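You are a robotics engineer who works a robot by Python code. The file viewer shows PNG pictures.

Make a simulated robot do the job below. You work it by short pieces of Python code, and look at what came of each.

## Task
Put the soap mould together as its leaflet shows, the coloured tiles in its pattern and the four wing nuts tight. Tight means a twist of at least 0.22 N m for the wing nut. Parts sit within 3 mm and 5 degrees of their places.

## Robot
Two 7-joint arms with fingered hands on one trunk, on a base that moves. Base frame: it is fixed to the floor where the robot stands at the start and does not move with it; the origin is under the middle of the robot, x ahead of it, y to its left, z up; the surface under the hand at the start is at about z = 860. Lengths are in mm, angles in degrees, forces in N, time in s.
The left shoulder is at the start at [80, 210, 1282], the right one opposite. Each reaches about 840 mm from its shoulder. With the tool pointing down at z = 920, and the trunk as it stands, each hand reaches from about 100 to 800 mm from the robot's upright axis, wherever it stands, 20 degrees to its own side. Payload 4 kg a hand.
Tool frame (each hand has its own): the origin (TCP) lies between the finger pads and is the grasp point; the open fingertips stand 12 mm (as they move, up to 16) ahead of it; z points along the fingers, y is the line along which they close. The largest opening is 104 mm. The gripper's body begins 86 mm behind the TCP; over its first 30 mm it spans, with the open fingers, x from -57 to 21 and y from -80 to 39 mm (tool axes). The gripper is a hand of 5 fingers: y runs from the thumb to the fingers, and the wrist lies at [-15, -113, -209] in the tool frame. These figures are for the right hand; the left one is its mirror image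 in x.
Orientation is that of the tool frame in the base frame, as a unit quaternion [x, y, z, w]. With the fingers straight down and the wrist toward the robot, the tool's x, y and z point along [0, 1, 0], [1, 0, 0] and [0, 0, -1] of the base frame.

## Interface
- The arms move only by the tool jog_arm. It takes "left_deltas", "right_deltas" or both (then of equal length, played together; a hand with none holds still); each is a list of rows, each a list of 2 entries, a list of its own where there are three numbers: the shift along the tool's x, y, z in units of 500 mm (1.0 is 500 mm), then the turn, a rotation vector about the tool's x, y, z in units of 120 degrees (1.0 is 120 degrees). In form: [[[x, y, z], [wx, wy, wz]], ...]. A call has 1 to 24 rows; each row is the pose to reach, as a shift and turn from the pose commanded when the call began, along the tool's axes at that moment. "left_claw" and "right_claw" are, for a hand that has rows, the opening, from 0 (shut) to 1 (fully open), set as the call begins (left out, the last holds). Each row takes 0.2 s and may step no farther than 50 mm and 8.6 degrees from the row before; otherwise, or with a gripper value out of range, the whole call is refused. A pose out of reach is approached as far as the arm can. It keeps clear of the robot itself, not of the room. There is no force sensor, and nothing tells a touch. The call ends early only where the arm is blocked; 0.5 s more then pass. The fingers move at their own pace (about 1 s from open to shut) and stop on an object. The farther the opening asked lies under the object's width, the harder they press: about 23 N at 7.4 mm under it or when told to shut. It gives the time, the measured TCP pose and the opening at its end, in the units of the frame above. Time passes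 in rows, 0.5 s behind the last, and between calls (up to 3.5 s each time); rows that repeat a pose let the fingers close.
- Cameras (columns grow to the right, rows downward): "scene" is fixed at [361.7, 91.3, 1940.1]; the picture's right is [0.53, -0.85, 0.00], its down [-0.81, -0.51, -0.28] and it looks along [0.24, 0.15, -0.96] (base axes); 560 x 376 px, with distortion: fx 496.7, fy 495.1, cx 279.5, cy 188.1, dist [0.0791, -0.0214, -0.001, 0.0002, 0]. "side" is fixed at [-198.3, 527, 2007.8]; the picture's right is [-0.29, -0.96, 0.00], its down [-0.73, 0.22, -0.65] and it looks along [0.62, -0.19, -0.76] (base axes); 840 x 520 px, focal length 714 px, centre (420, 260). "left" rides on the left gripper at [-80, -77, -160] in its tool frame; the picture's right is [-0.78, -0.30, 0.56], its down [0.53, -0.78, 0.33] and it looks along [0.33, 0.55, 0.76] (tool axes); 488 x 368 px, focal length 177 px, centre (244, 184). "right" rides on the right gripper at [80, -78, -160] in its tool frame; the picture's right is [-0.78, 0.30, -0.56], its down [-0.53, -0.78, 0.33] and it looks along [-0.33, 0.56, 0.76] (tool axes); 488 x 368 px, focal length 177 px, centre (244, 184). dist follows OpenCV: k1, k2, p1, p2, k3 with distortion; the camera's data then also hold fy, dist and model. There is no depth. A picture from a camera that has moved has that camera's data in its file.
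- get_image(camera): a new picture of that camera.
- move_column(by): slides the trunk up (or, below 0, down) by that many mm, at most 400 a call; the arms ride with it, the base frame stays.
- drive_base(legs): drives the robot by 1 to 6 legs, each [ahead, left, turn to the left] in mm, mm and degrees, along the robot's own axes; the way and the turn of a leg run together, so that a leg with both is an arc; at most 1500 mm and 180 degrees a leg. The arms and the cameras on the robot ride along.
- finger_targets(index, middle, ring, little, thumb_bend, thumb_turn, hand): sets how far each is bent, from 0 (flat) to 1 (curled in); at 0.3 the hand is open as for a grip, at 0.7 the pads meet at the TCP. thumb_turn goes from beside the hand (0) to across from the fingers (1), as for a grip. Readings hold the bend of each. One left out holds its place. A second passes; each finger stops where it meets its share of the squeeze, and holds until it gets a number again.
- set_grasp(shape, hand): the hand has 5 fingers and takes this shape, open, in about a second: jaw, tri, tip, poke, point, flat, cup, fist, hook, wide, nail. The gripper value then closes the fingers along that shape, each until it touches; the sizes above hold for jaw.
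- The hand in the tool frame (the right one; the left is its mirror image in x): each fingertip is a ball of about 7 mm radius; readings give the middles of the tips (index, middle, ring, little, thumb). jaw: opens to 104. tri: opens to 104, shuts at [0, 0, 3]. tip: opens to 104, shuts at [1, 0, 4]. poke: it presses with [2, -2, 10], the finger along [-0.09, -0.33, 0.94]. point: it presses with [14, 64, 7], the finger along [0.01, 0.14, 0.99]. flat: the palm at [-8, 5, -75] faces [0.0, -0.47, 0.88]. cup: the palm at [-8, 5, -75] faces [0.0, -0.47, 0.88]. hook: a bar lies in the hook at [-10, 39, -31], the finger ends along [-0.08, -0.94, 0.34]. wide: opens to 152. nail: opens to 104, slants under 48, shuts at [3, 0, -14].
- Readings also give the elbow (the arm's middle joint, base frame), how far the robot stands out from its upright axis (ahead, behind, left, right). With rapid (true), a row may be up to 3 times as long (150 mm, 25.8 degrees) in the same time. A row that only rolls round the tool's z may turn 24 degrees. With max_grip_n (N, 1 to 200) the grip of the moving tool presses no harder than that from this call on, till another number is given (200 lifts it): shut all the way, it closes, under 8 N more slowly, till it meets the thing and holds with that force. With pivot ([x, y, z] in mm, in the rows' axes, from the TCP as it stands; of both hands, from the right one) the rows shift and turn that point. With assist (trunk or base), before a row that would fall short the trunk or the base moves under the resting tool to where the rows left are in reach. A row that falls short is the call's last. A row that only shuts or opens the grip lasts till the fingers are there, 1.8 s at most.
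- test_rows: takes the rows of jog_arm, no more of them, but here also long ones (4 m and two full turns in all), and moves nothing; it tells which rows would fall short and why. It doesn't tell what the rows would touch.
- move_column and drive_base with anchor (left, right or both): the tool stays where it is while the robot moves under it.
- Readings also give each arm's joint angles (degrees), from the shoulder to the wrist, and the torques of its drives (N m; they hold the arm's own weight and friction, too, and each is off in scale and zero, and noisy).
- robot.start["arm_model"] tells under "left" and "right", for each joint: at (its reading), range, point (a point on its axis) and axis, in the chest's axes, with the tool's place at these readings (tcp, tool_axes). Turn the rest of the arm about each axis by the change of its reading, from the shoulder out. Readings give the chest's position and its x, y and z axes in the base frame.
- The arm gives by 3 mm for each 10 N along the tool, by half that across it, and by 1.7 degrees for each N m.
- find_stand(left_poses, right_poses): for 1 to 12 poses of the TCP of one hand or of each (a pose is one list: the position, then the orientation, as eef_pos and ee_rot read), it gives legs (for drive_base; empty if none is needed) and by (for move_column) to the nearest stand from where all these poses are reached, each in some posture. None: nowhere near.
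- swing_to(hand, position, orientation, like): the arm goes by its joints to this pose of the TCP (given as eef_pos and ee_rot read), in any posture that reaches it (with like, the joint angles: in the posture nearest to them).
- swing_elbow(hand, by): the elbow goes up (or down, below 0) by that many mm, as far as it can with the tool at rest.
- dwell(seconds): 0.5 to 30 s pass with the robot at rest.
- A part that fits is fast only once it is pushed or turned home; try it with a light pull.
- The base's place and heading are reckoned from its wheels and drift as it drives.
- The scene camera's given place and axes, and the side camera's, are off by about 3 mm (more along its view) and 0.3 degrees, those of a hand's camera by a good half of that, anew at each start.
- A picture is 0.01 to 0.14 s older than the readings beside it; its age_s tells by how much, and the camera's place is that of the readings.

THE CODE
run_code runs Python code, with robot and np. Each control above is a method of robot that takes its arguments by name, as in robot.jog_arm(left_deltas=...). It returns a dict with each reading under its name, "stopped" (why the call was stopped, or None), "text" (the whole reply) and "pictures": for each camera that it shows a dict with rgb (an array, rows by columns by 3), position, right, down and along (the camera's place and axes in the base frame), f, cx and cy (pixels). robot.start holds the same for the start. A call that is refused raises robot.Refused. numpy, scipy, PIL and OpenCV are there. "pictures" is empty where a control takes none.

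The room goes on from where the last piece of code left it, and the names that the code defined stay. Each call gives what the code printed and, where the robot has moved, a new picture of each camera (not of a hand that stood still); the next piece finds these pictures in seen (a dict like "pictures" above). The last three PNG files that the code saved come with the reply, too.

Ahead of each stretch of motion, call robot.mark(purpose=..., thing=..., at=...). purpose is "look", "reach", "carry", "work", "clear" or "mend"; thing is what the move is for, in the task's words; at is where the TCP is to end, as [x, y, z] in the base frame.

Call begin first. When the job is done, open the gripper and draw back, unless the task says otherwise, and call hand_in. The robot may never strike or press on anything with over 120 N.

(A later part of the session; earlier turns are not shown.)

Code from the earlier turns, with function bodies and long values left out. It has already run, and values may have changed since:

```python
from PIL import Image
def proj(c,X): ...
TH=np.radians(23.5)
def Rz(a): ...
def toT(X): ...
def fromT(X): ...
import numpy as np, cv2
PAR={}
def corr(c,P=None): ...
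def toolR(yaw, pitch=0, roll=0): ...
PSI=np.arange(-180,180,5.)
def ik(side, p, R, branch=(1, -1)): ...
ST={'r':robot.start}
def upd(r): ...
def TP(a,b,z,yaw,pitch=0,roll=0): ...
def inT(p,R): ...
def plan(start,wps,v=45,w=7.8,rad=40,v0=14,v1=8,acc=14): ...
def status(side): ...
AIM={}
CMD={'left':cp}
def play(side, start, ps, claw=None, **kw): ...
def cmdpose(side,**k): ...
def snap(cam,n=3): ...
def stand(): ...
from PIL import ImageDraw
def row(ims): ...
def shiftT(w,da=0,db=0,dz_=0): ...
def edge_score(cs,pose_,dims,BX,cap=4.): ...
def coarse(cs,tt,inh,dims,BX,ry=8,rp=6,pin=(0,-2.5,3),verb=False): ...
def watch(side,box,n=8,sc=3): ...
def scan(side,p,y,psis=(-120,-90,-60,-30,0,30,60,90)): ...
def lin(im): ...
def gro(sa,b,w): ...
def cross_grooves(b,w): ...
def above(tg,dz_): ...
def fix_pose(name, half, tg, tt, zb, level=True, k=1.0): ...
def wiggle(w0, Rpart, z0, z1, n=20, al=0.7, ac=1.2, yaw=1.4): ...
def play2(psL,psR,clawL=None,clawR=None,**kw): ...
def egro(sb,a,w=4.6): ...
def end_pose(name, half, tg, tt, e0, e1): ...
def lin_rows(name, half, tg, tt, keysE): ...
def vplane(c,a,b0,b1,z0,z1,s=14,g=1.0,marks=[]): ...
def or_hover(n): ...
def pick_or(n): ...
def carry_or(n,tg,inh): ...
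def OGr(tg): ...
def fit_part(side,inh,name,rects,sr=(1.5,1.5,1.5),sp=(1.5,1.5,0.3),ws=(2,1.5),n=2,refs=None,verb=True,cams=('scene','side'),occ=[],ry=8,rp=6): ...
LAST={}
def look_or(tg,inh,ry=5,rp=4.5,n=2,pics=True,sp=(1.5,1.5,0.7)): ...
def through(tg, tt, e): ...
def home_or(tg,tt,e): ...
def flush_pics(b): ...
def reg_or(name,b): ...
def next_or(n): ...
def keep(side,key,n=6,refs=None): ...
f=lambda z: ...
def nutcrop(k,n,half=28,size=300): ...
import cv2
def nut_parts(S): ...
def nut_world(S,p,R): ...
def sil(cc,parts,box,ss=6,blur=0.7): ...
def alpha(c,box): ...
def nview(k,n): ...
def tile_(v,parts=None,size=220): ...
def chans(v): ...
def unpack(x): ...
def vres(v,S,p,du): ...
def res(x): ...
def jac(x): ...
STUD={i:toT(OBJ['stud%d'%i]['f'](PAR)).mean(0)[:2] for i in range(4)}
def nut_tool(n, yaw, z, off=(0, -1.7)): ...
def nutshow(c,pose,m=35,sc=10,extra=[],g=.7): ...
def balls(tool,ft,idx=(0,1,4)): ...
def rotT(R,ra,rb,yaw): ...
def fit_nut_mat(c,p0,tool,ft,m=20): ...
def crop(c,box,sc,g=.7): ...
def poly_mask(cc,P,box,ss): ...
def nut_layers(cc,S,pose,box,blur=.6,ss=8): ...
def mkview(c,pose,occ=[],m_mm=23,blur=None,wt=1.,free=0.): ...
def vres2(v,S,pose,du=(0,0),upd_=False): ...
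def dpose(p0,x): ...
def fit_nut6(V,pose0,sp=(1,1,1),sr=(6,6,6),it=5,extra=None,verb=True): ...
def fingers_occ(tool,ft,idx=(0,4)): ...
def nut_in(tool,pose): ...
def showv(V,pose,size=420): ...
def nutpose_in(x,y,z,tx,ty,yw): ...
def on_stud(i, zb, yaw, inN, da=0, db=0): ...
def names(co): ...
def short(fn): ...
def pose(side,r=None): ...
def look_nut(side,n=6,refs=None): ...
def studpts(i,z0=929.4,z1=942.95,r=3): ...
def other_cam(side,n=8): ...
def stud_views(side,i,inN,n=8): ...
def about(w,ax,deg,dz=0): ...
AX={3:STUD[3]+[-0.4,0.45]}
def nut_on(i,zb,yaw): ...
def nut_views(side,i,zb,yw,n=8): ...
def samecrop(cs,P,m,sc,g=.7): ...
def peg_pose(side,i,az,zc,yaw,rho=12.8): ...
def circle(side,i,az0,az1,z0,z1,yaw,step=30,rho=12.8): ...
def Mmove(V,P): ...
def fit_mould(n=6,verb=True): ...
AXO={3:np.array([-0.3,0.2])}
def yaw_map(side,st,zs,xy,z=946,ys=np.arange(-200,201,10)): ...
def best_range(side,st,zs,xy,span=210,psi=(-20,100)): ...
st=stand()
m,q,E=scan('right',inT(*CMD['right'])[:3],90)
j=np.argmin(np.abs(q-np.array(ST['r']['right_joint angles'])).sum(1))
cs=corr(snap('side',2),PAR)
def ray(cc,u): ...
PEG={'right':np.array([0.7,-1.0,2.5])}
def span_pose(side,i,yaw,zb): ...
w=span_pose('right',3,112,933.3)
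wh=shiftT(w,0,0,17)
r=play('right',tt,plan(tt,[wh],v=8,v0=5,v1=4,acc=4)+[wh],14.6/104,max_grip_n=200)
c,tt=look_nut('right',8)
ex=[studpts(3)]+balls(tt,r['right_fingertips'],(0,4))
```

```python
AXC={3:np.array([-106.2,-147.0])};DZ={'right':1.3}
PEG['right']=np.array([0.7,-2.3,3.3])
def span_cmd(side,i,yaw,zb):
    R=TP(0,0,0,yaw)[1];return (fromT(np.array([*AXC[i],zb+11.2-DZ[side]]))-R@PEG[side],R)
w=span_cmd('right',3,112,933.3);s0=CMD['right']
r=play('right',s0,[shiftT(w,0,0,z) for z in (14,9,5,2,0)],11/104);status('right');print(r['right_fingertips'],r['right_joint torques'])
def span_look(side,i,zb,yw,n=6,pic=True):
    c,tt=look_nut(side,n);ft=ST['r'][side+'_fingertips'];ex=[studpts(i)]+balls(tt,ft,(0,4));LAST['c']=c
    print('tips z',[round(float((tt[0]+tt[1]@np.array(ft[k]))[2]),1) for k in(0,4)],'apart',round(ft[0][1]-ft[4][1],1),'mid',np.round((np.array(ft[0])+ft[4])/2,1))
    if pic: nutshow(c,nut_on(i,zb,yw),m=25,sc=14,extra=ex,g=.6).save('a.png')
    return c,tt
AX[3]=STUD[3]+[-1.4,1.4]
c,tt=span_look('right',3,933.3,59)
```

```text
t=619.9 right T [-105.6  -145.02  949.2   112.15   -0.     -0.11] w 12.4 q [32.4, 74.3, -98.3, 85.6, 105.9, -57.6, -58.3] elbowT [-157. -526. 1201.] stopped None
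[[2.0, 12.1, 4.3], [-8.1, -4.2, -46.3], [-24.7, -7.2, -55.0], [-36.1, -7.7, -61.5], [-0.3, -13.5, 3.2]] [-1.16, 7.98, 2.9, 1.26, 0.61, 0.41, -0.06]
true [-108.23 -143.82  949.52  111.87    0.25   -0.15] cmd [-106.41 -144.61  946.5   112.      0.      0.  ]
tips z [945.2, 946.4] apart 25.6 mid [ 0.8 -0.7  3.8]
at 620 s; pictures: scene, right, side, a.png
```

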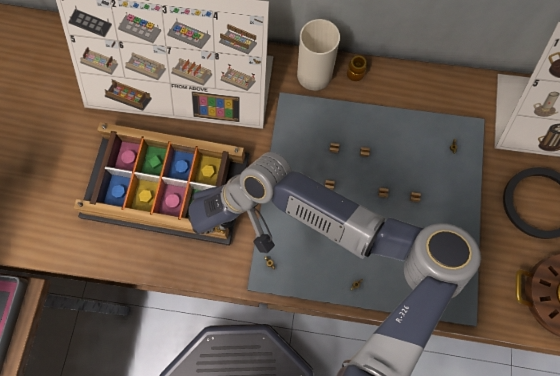

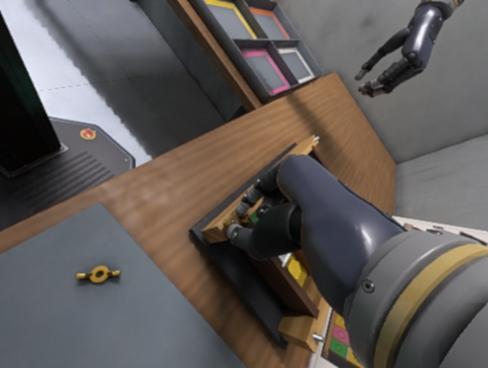

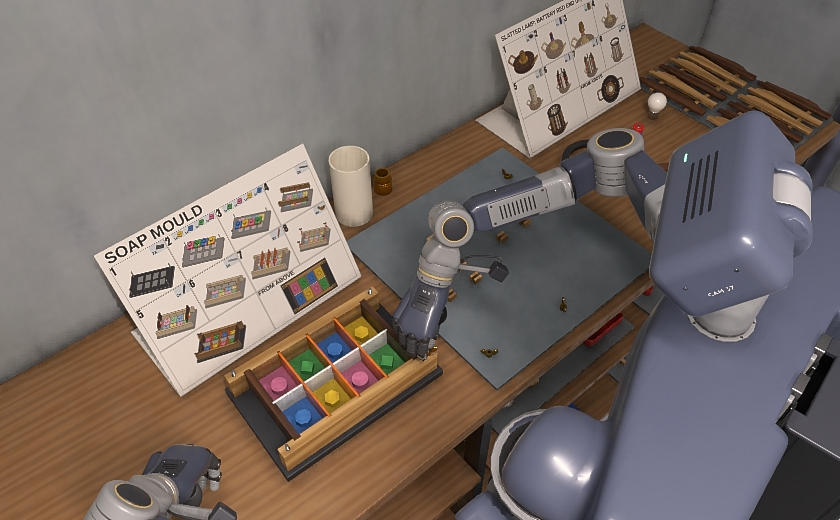

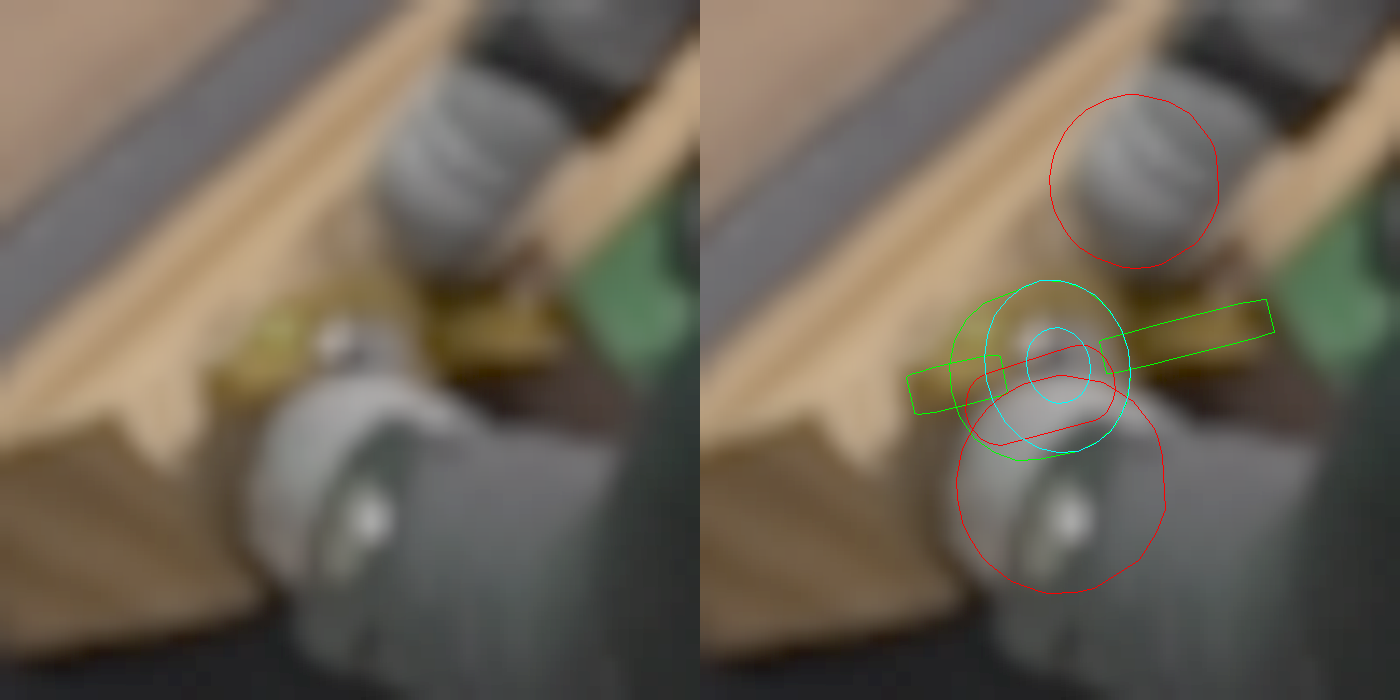

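```python
def roll(side,angs,claw_mm=None,dzs=None,shift=(0,0),piv=None,**kw):
    # angs: clockwise angles (seen from above) from the present commanded pose; shift (a,b) and dzs (down) of the pivot
    piv=np.array([*PEG[side][:2],0.]) if piv is None else np.array(piv,float);p,R=CMD[side];dzs=np.zeros(len(angs)) if dzs is None else dzs
    sh=R.T@(Rz(TH)@np.array([shift[0],shift[1],0.]));rows_=[[[float(sh[0]/500),float(sh[1]/500),float((sh[2]+d)/500)],[0.,0.,float(a/120)]] for a,d in zip(angs,dzs)]
    a={side+'_deltas':rows_}
    if claw_mm is not None: a[side+'_claw']=claw_mm/104
    r=upd(robot.jog_arm(**a,pivot=[float(x) for x in piv],**kw));R2=R@Rz(np.radians(angs[-1]));CMD[side]=(p+R@(piv+sh+[0,0,dzs[-1]])-R2@piv,R2)
    if r['stopped']: print('STOPPED',r['stopped']);CMD[side]=cmdpose(side)[0]
    AIM[side]=CMD[side];status(side);print('  cmd',inT(*CMD[side]).round(2),'tau',r[side+'_joint torques'],'tips',r[side+'_fingertips'][0],r[side+'_fingertips'][4]);return r
def ramp(total,v=13,v0=5,acc=4,v1=5):
    s=[];x=0;k=0
    while True:
        rem=abs(total)-x;st_=min(v,v0+acc*k,np.sqrt(v1*v1+2*acc*max(rem-v1,0)));x+=st_;s.append(x);k+=1
        if x>=abs(total)-0.5: break
    return np.array(s)*total/s[-1]
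PEG['right']=np.array([0.8,-1.2,3.6])
robot.mark(purpose='work',thing='wing nut',at=[float(x) for x in CMD['right'][0]])
A=ramp(137,v=12);print(A.round())
try: r=roll('right',A,14.2,dzs=np.full(len(A),0.6))
except robot.Refused as ex: print('refused',ex)
c,tt=span_look('right',3,933,-60)
```

```text
[  5.  14.  26.  38.  50.  62.  74.  86.  98. 110. 122. 132. 137.]
t=623.0 right T [-105.49 -147.03  945.6   -25.12    0.54    0.2 ] w 14.4 q [8.4, 54.1, -86.0, 97.5, 19.4, -113.8, 110.6] elbowT [-173. -411. 1103.] stopped None
  cmd [-105.96 -147.25  945.9   -25.      0.      0.  ] tau [-1.18, 7.54, 2.52, 2.6, -0.82, -0.09, 0.02] tips [0.5, 13.1, 4.1] [-2.5, -13.8, 3.4]
true [-107.1  -146.42  946.59  -25.13    0.73    0.21] cmd [-105.96 -147.25  945.9   -25.      0.      0.  ]
tips z [942.6, 943.0] apart 26.9 mid [-1.  -0.4  3.8]
at 623 s; pictures: scene, right, side, a.png
```

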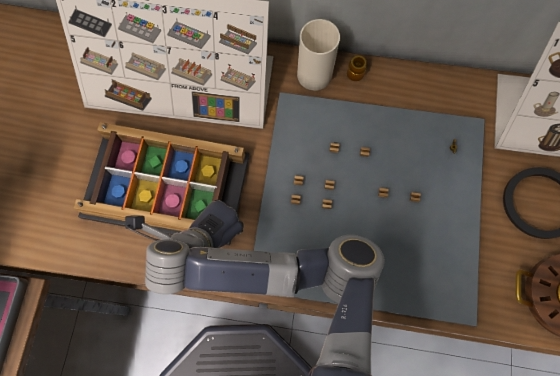

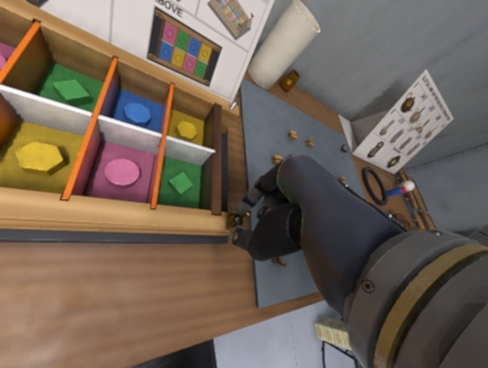

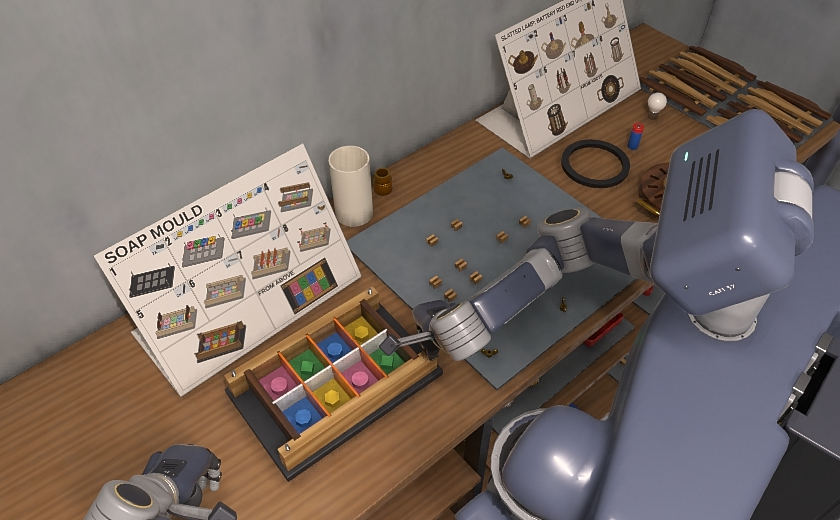

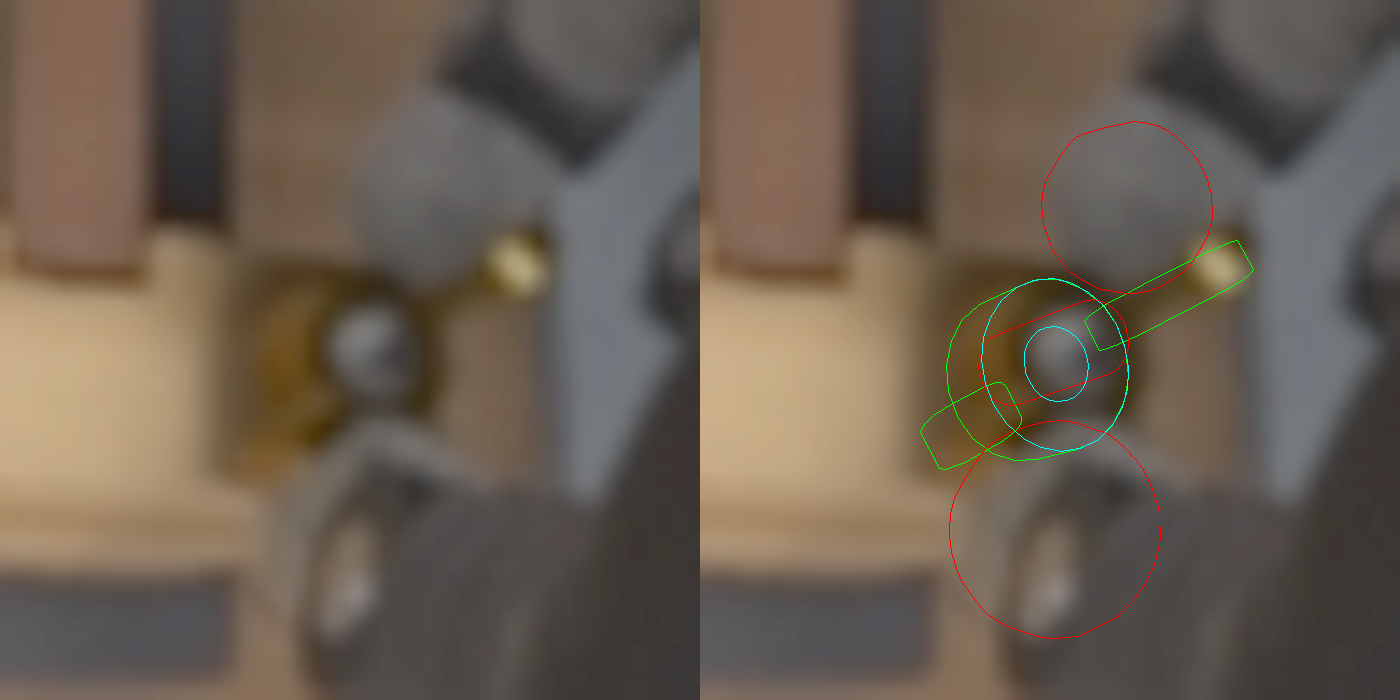

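```python
def back(side,total,lift=15.,shift=(0,0)):
    A=-np.r_[7,7+ramp(total-7,v=23.5,v0=12,acc=8,v1=8)]
    return roll(side,A,dzs=np.full(len(A),-lift),shift=shift)
def fwd(side,total,down=15.5,v=13,shift=(0,0),lead=(0,0,2)):
    A=np.r_[lead,lead[-1]+ramp(total-lead[-1],v=v,v0=6,acc=4,v1=6)];dz_=np.r_[down*.55,down*.9,np.full(len(A)-2,down)]
    return roll(side,A,dzs=dz_,shift=shift)
t_=robot.test_rows(right_deltas=[[[0,0,-15/500],[0,0,-a/120]] for a in np.linspace(10,197,12)]);print(t_['text'][:200])
robot.mark(purpose='work',thing='wing nut',at=[float(x) for x in shiftT(CMD['right'],0,0,15)[0]])
r=back('right',197)
c,tt=span_look('right',3,933,-56);l=other_cam('left',10);HIST=[l];Pc=fromT(np.array([*AX[3],938.]))
nutshow(l,nut_on(3,933,-56),m=16,sc=18,extra=[studpts(3)]).save('b.png')
```

```text
every row is in reach
right fingertips at the last pose, as now bent (base frame): [[459.0, 302.0, 957.0], [473.0, 314.0, 1011.0], [471.0, 331.0, 1019.0], [470.0, 342.0, 1025.0], [485.0, 311.0, 958.0]
t=625.9 right T [-108.27 -144.4   961.3   172.03   -0.2    -0.11] w 16.0 q [10.0, 77.2, -93.2, 59.4, 114.7, -95.3, -113.0] elbowT [-121. -417. 1216.] stopped None
  cmd [-107.78 -145.06  960.9   172.      0.      0.  ] tau [0.12, 10.47, 2.99, 0.48, 0.8, -0.52, -0.08] tips [1.7, 14.1, 3.5] [1.1, -14.5, 2.9]
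true [-108.19 -143.88  963.46  171.66   -0.29    0.16] cmd [-107.78 -145.06  960.9   172.      0.      0.  ]
tips z [960.0, 960.5] apart 28.6 mid [ 1.4 -0.2  3.2]
at 626 s; pictures: scene, right, side, a.png, b.png
```

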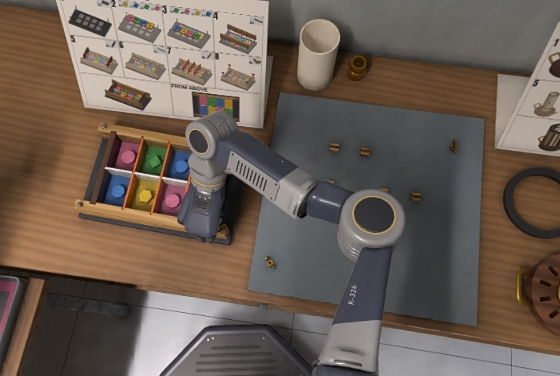

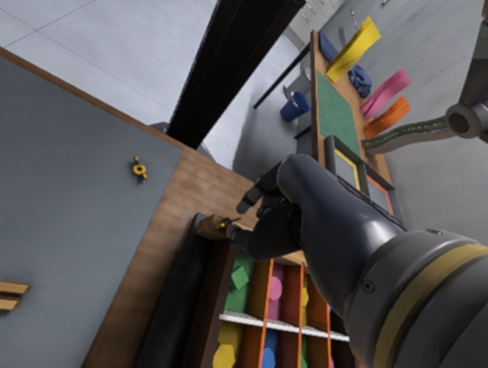

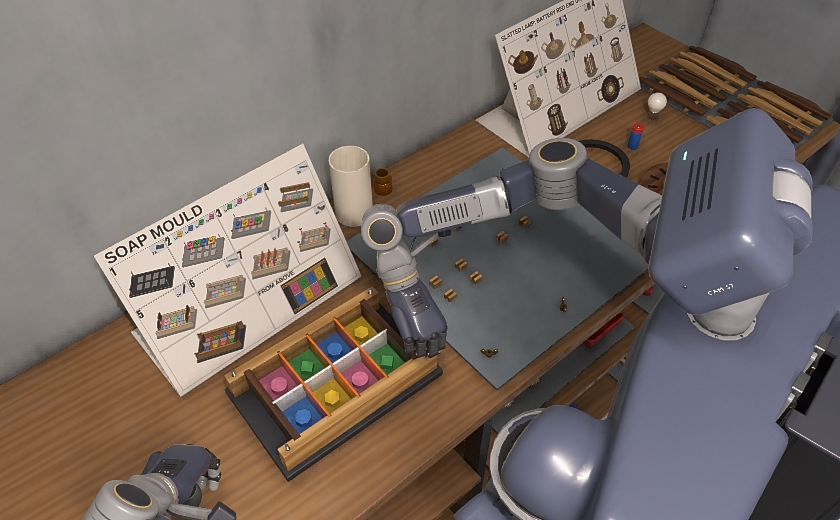

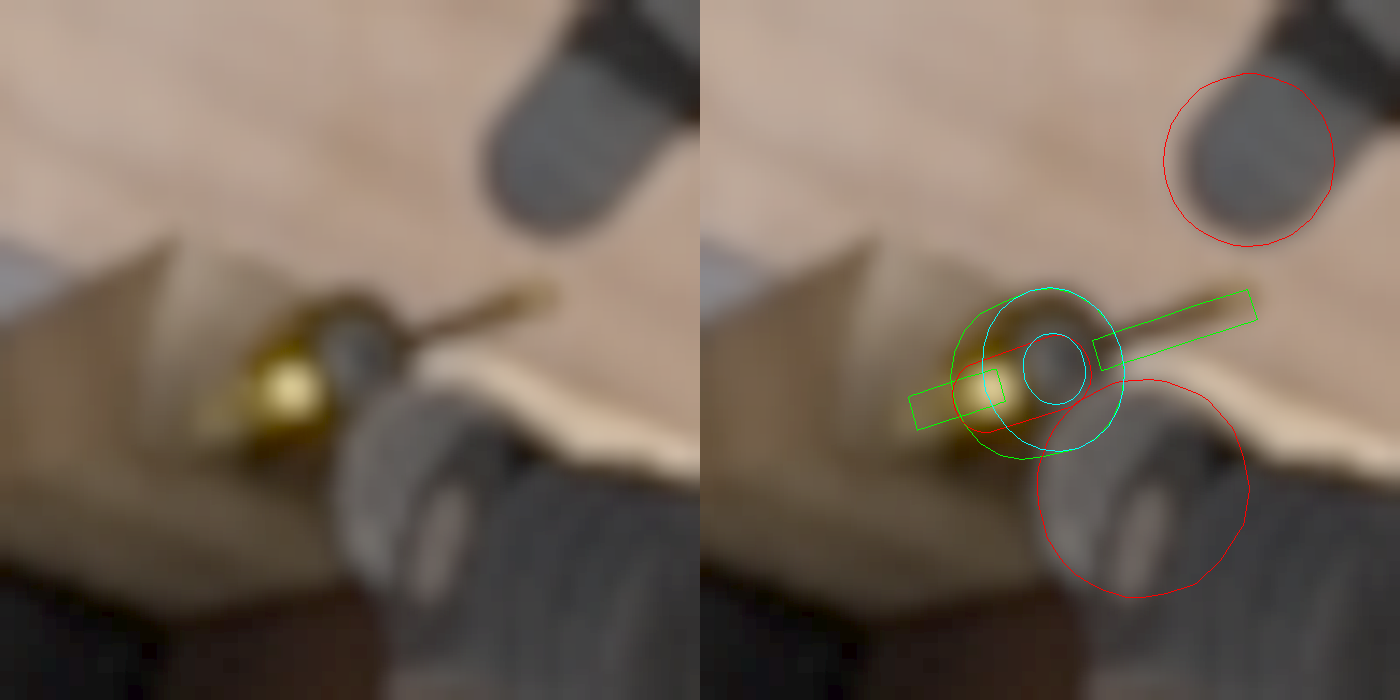

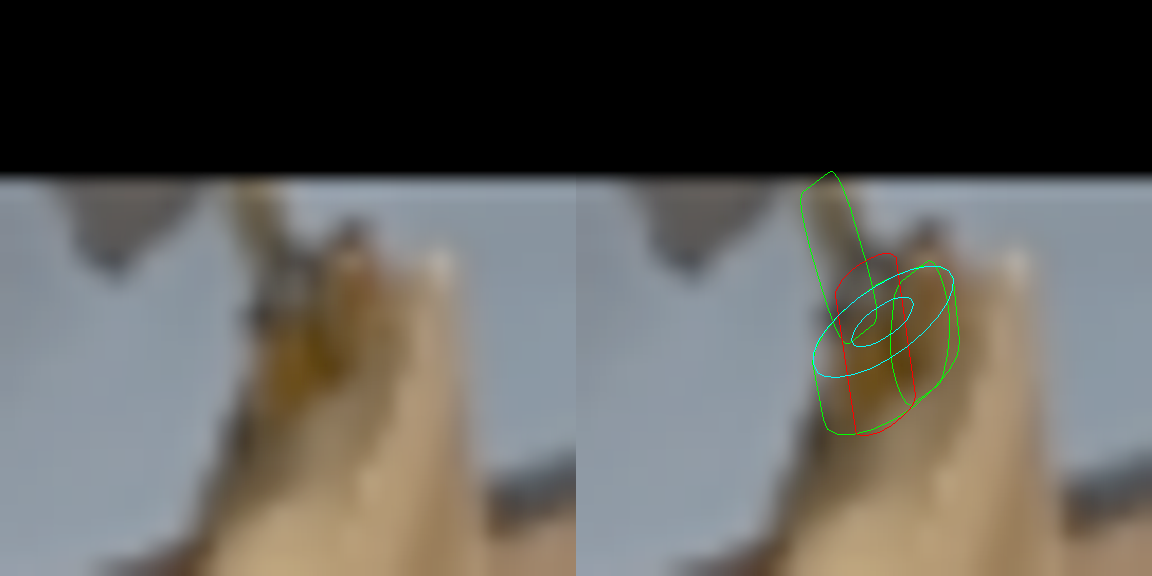

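```python
robot.mark(purpose='work',thing='wing nut',at=[float(x) for x in shiftT(CMD['right'],0,0,-15)[0]])
r=fwd('right',197,down=15.0)
c,tt=span_look('right',3,932.5,-56);E0=c
```

```text
t=630.4 right T [-105.78 -147.45  946.2   -24.96    0.39    0.27] w 14.3 q [8.3, 52.9, -84.8, 97.6, 17.9, -114.2, 109.2] elbowT [-174. -410. 1096.] stopped None
  cmd [-105.96 -147.25  945.9   -25.      0.      0.  ] tau [-0.81, 8.37, 2.02, 2.47, -1.0, 0.13, 0.07] tips [-0.4, 13.5, 4.5] [1.1, -14.5, 2.9]
true [-107.88 -146.1   947.19  -24.95    0.52    0.29] cmd [-105.96 -147.25  945.9   -25.      0.      0.  ]
tips z [942.8, 944.2] apart 28.0 mid [ 0.4 -0.5  3.7]
at 630 s; pictures: scene, right, side, a.png
```

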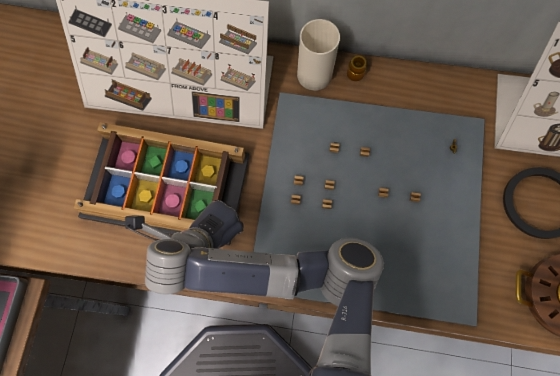

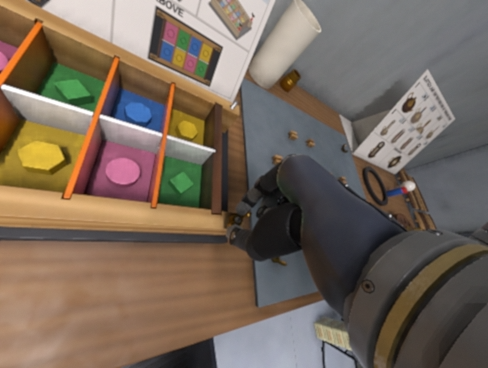

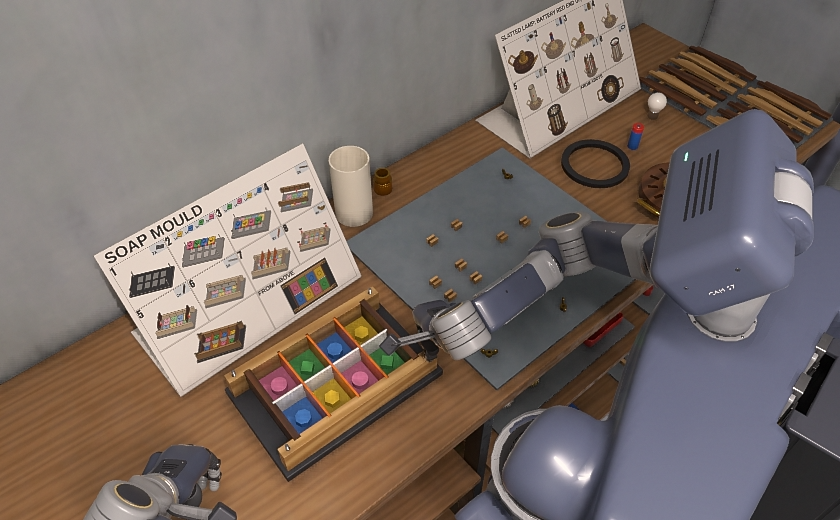

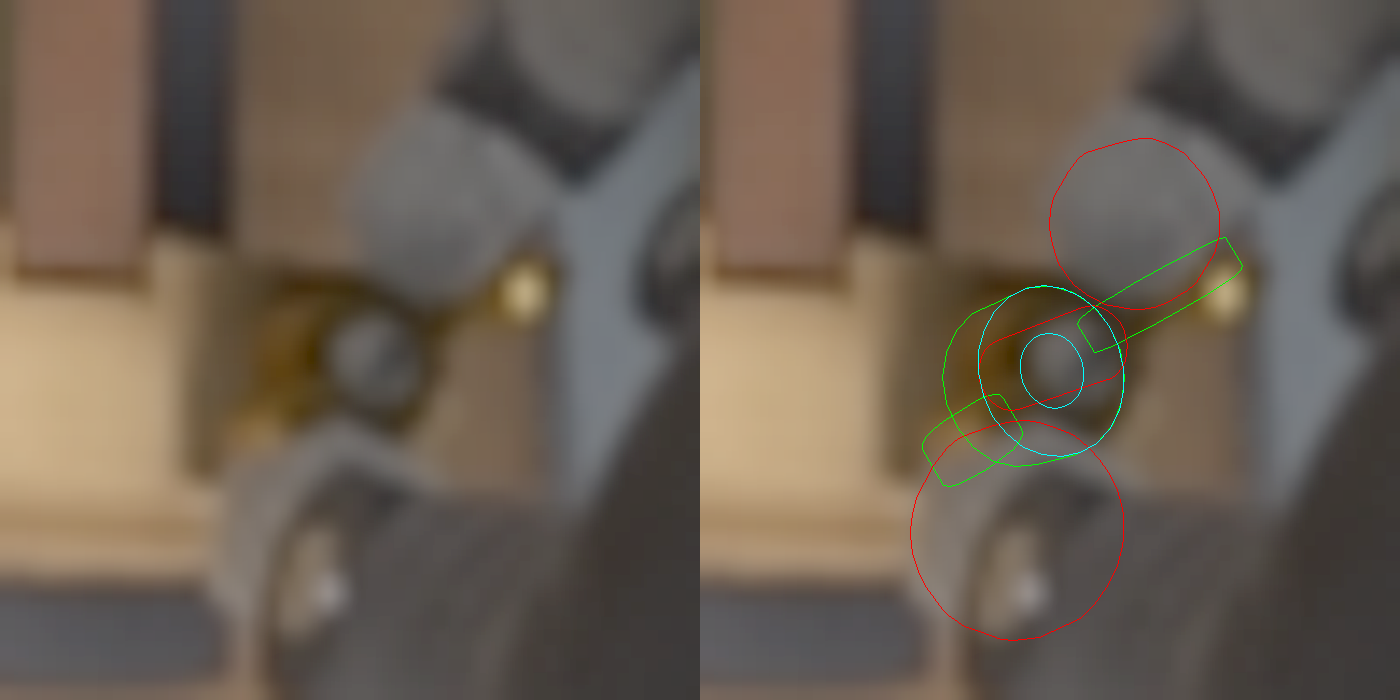

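```python
robot.mark(purpose='work',thing='wing nut',at=[float(x) for x in shiftT(CMD['right'],0,0,15)[0]])
r=back('right',195,lift=14.5)
c,tt=span_look('right',3,932.5,-62);l=other_cam('left',10);HIST.append(l)
def rect_view(c_,P,half=14,s=20,g=.7):
    # picture resampled on the vertical plane through P that faces the camera, in mm
    cc=corr(c_,PAR);v=P-cc['position'];v[2]=0;v/=np.linalg.norm(v);h_=np.array([v[1],-v[0],0])
    Z,X=np.meshgrid(np.arange(half,-half,-1/s),np.arange(-half,half,1/s),indexing='ij');W=P+X.ravel()[:,None]*h_+Z.ravel()[:,None]*np.array([0,0,1.])
    u=proj(cc,W).reshape(*Z.shape,2).astype(np.float32);x=cv2.remap(np.asarray(c_['rgb']).astype(np.float32),u[...,0],u[...,1],cv2.INTER_CUBIC)
    im=Image.fromarray((255*(np.clip(x,0,255)/255)**g).astype(np.uint8));dr=ImageDraw.Draw(im)
    for z in range(int(np.ceil((P[2]-half)/2)*2),int(P[2]+half),2): y=(half-(z-P[2]))*s;dr.line([(0,y),(10,y)],fill=(255,255,0));dr.text((12,y-5),str(z),fill=(255,255,0));dr.line([(im.width-10,y),(im.width,y)],fill=(255,255,0))
    return im
row([rect_view(h_,Pc,half=17,s=16) for h_ in HIST]).save('b.png')
```

```text
t=633.3 right T [-107.12 -145.77  960.8   170.15   -0.11    0.2 ] w 14.0 q [10.9, 76.4, -91.7, 60.1, 113.6, -95.0, -111.2] elbowT [-124. -421. 1210.] stopped None
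  cmd [-107.75 -145.02  960.4   170.      0.      0.  ] tau [-0.86, 11.12, 2.73, 1.09, 0.86, -0.29, -0.07] tips [-0.4, 13.5, 4.5] [-0.5, -15.2, 2.5]
true [-107.92 -144.15  962.38  169.78   -0.24    0.35] cmd [-107.75 -145.02  960.4   170.      0.      0.  ]
tips z [958.0, 959.8] apart 28.7 mid [-0.4 -0.8  3.5]
at 633 s; pictures: scene, right, side, a.png, b.png
```

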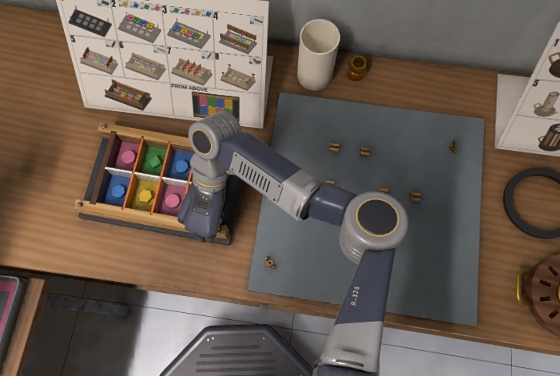

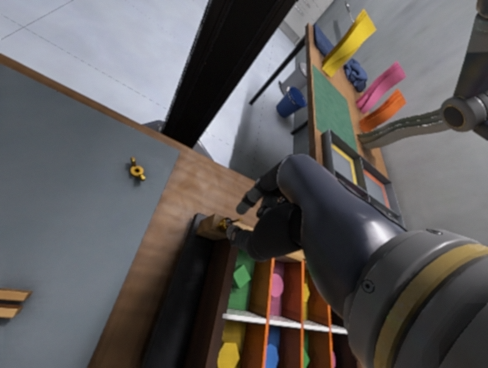

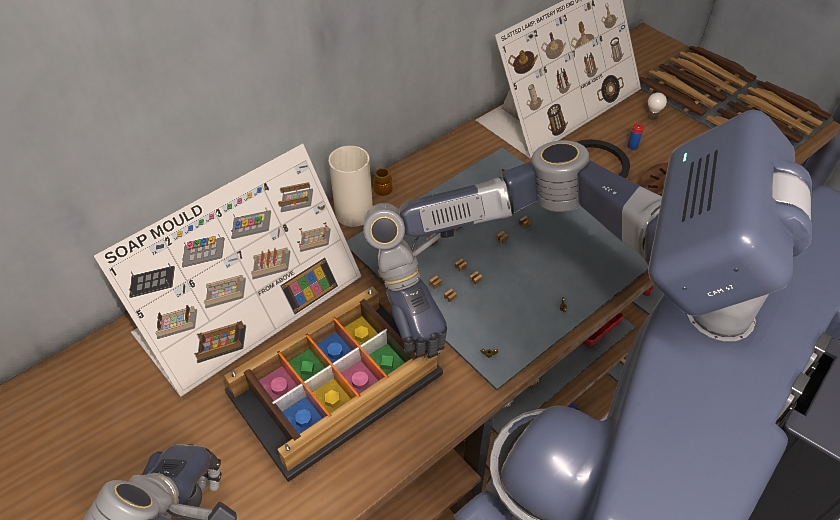

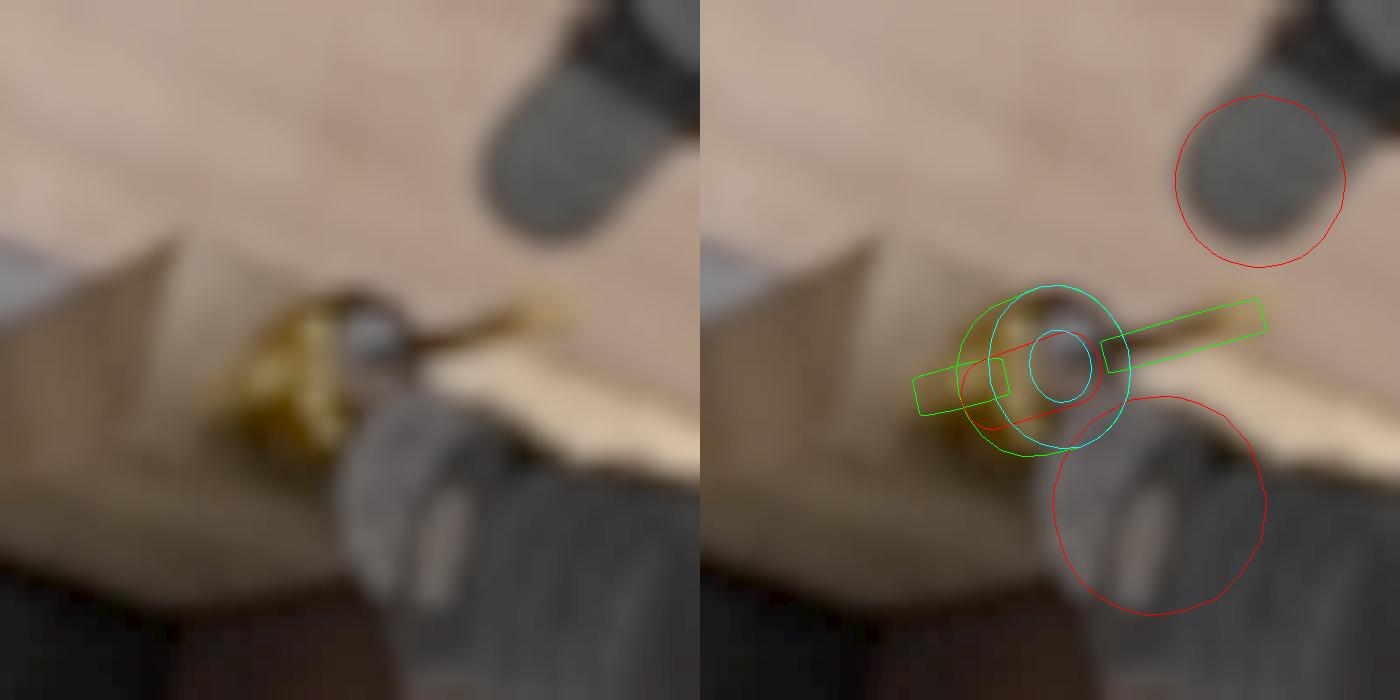

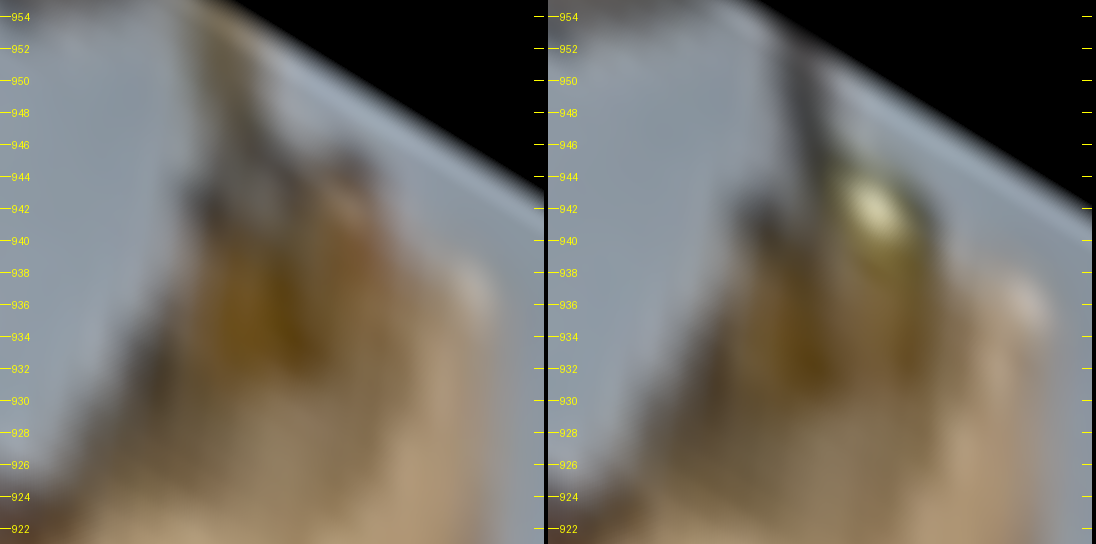

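```python
def loaded(side):
    r=ST['r'];ft=r[side+'_fingertips'];return ft[0][0]-ft[4][0],ft[0][1]-ft[4][1],inT(*pose(side))[3]-inT(*CMD[side])[3]
for k in range(2):
    robot.mark(purpose='work',thing='wing nut',at=[float(x) for x in shiftT(CMD['right'],0,0,-15)[0]])
    r=fwd('right',195,down=15.0);L_=loaded('right');print('load',np.round(L_,1))
    if L_[0]>5 or L_[1]>32: break
    r=back('right',195,lift=14.5);l=other_cam('left',10);HIST.append(l)
c,tt=span_look('right',3,931.5,-62)
samecrop(HIST,Pc,11,18).save('b.png')
```

```text
t=637.7 right T [-106.16 -147.06  946.2   -24.88    0.35    0.38] w 15.2 q [8.2, 50.6, -82.5, 97.7, 14.9, -114.6, 106.5] elbowT [-186. -409. 1087.] stopped None
  cmd [-105.96 -147.25  945.4   -25.      0.      0.  ] tau [-1.02, 8.1, 2.48, 2.79, -1.19, 0.28, 0.12] tips [0.4, 14.2, 4.3] [-0.5, -15.2, 2.5]
load [ 0.9 29.4  0.1]
t=640.7 right T [-107.69 -144.32  959.    169.99    0.05   -0.1 ] w 14.8 q [10.7, 75.7, -91.0, 60.0, 112.5, -95.2, -110.8] elbowT [-121. -421. 1208.] stopped None
  cmd [-107.75 -145.02  959.9   170.      0.      0.  ] tau [-0.68, 10.67, 3.16, 0.81, 0.99, -0.46, -0.09] tips [0.4, 14.2, 4.3] [-0.9, -15.8, 3.1]
t=645.2 right T [-106.99 -147.47  944.7   -25.12    0.51   -0.05] w 14.9 q [7.6, 49.5, -81.7, 97.3, 13.4, -115.0, 105.8] elbowT [-188. -406. 1082.] stopped None
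  cmd [-105.96 -147.25  944.9   -25.      0.      0.  ] tau [-0.95, 8.09, 2.25, 2.54, -0.8, -0.01, -0.03] tips [0.4, 14.2, 4.3] [1.0, -16.3, 2.6]
load [-0.6 30.5 -0.1]
t=648.0 right T [-106.23 -145.72  959.3   169.9    -0.16    0.3 ] w 14.8 q [10.9, 75.6, -90.6, 59.9, 112.5, -95.5, -110.9] elbowT [-125. -420. 1206.] stopped None
  cmd [-107.75 -145.02  959.4   170.      0.      0.  ] tau [-0.73, 11.11, 2.69, 0.66, 0.81, -0.37, 0.0] tips [0.9, 14.7, 3.1] [0.2, -15.9, 4.2]
true [-107.51 -143.93  961.18  169.64   -0.32    0.38] cmd [-107.75 -145.02  959.4   170.      0.      0.  ]
tips z [958.2, 956.9] apart 30.6 mid [ 0.6 -0.6  3.6]
at 648 s; pictures: scene, side, a.png, b.png
```

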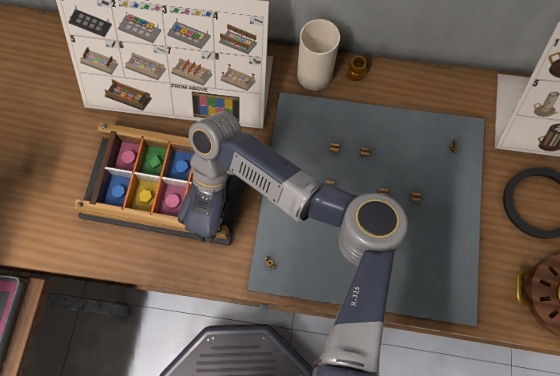

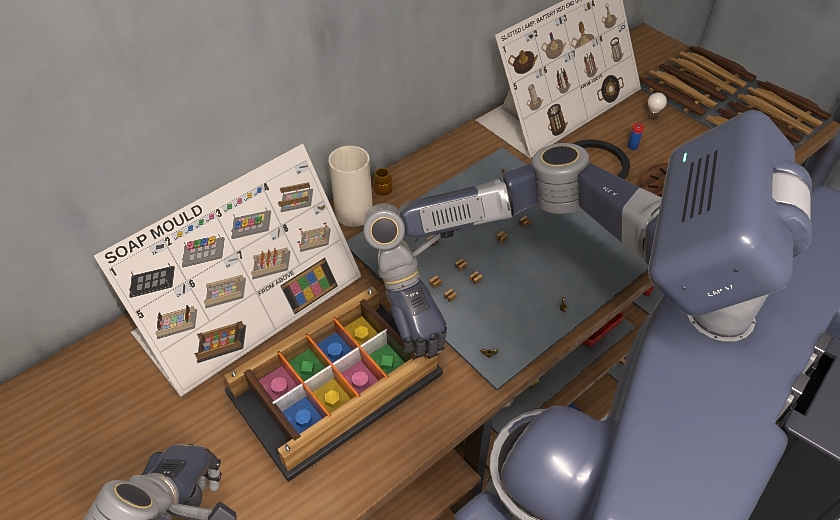

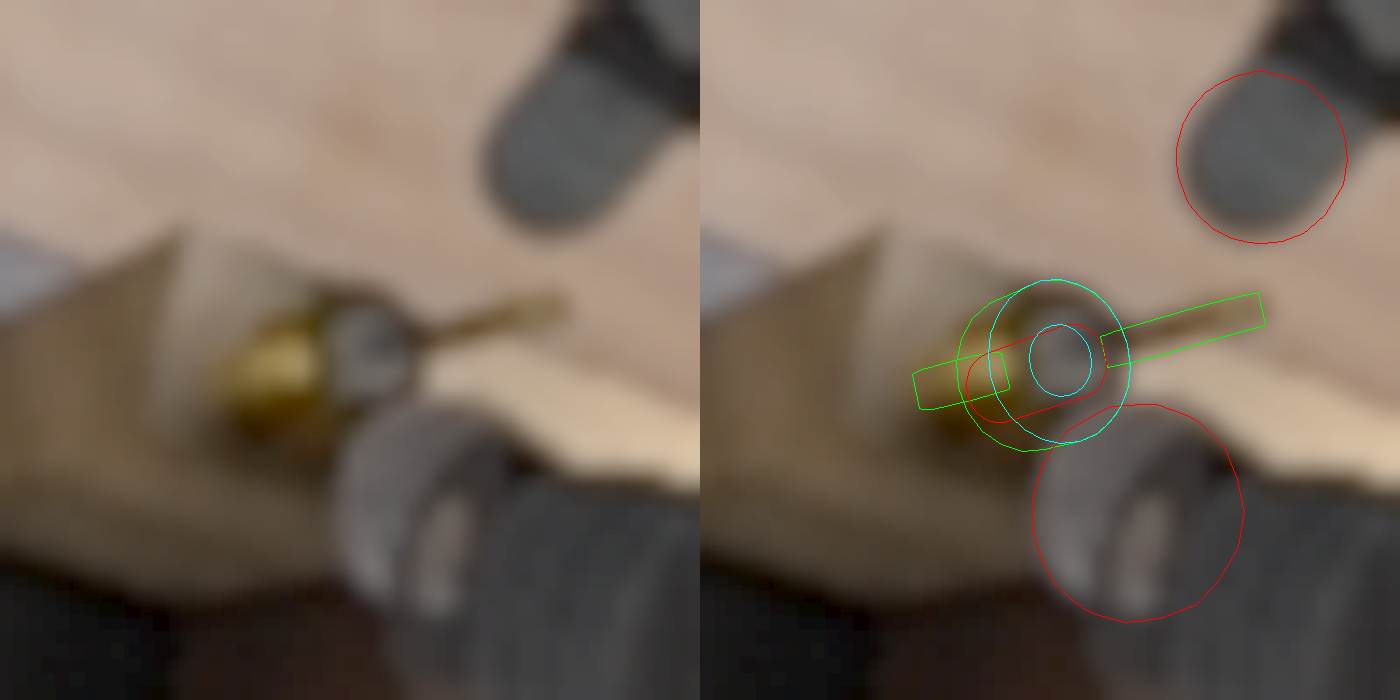

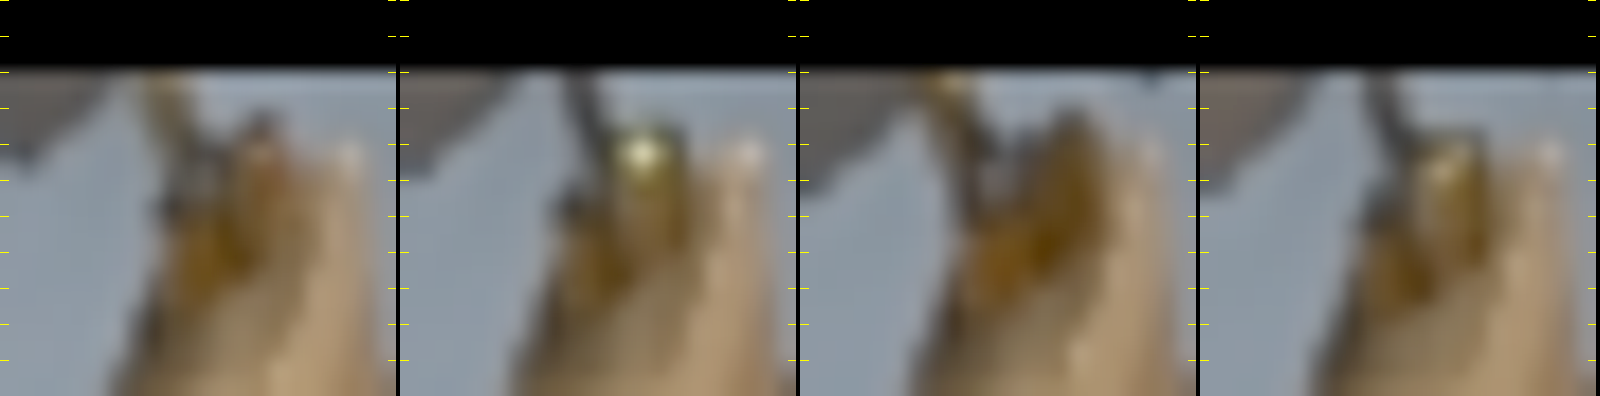

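```python
robot.mark(purpose='work',thing='wing nut',at=[float(x) for x in shiftT(CMD['right'],0,0,-15)[0]])
A=np.r_[0,0,0,1,2,2+ramp(190,v=12,v0=6,acc=4,v1=6)];dz_=np.r_[2,8,12,14,np.full(len(A)-4,14.8)];print(len(A))
r=roll('right',A,8,dzs=dz_);print(loaded('right'))
c,tt=span_look('right',3,933,-62);l=other_cam('left',10)
samecrop([HIST[-1],l],Pc,11,22).save('b.png')
```

```text
22
t=652.8 right T [-104.47 -147.69  946.7   -21.88    0.32    0.13] w 9.5 q [9.4, 49.1, -82.3, 99.0, 12.6, -113.4, 102.5] elbowT [-190. -415. 1084.] stopped None
  cmd [-105.89 -147.21  944.6   -22.      0.      0.  ] tau [-0.71, 6.18, 1.3, 2.09, -0.2, -0.13, -0.14] tips [1.6, 5.5, 2.6] [-2.6, -7.1, 1.3]
(4.2, 12.6, np.float64(0.12019052060004753))
true [-107.17 -146.26  947.01  -21.74    0.57    0.27] cmd [-105.89 -147.21  944.6   -22.      0.      0.  ]
tips z [944.5, 945.6] apart 12.6 mid [-0.5 -0.8  2. ]
at 653 s; pictures: scene, right, side, a.png, b.png
```

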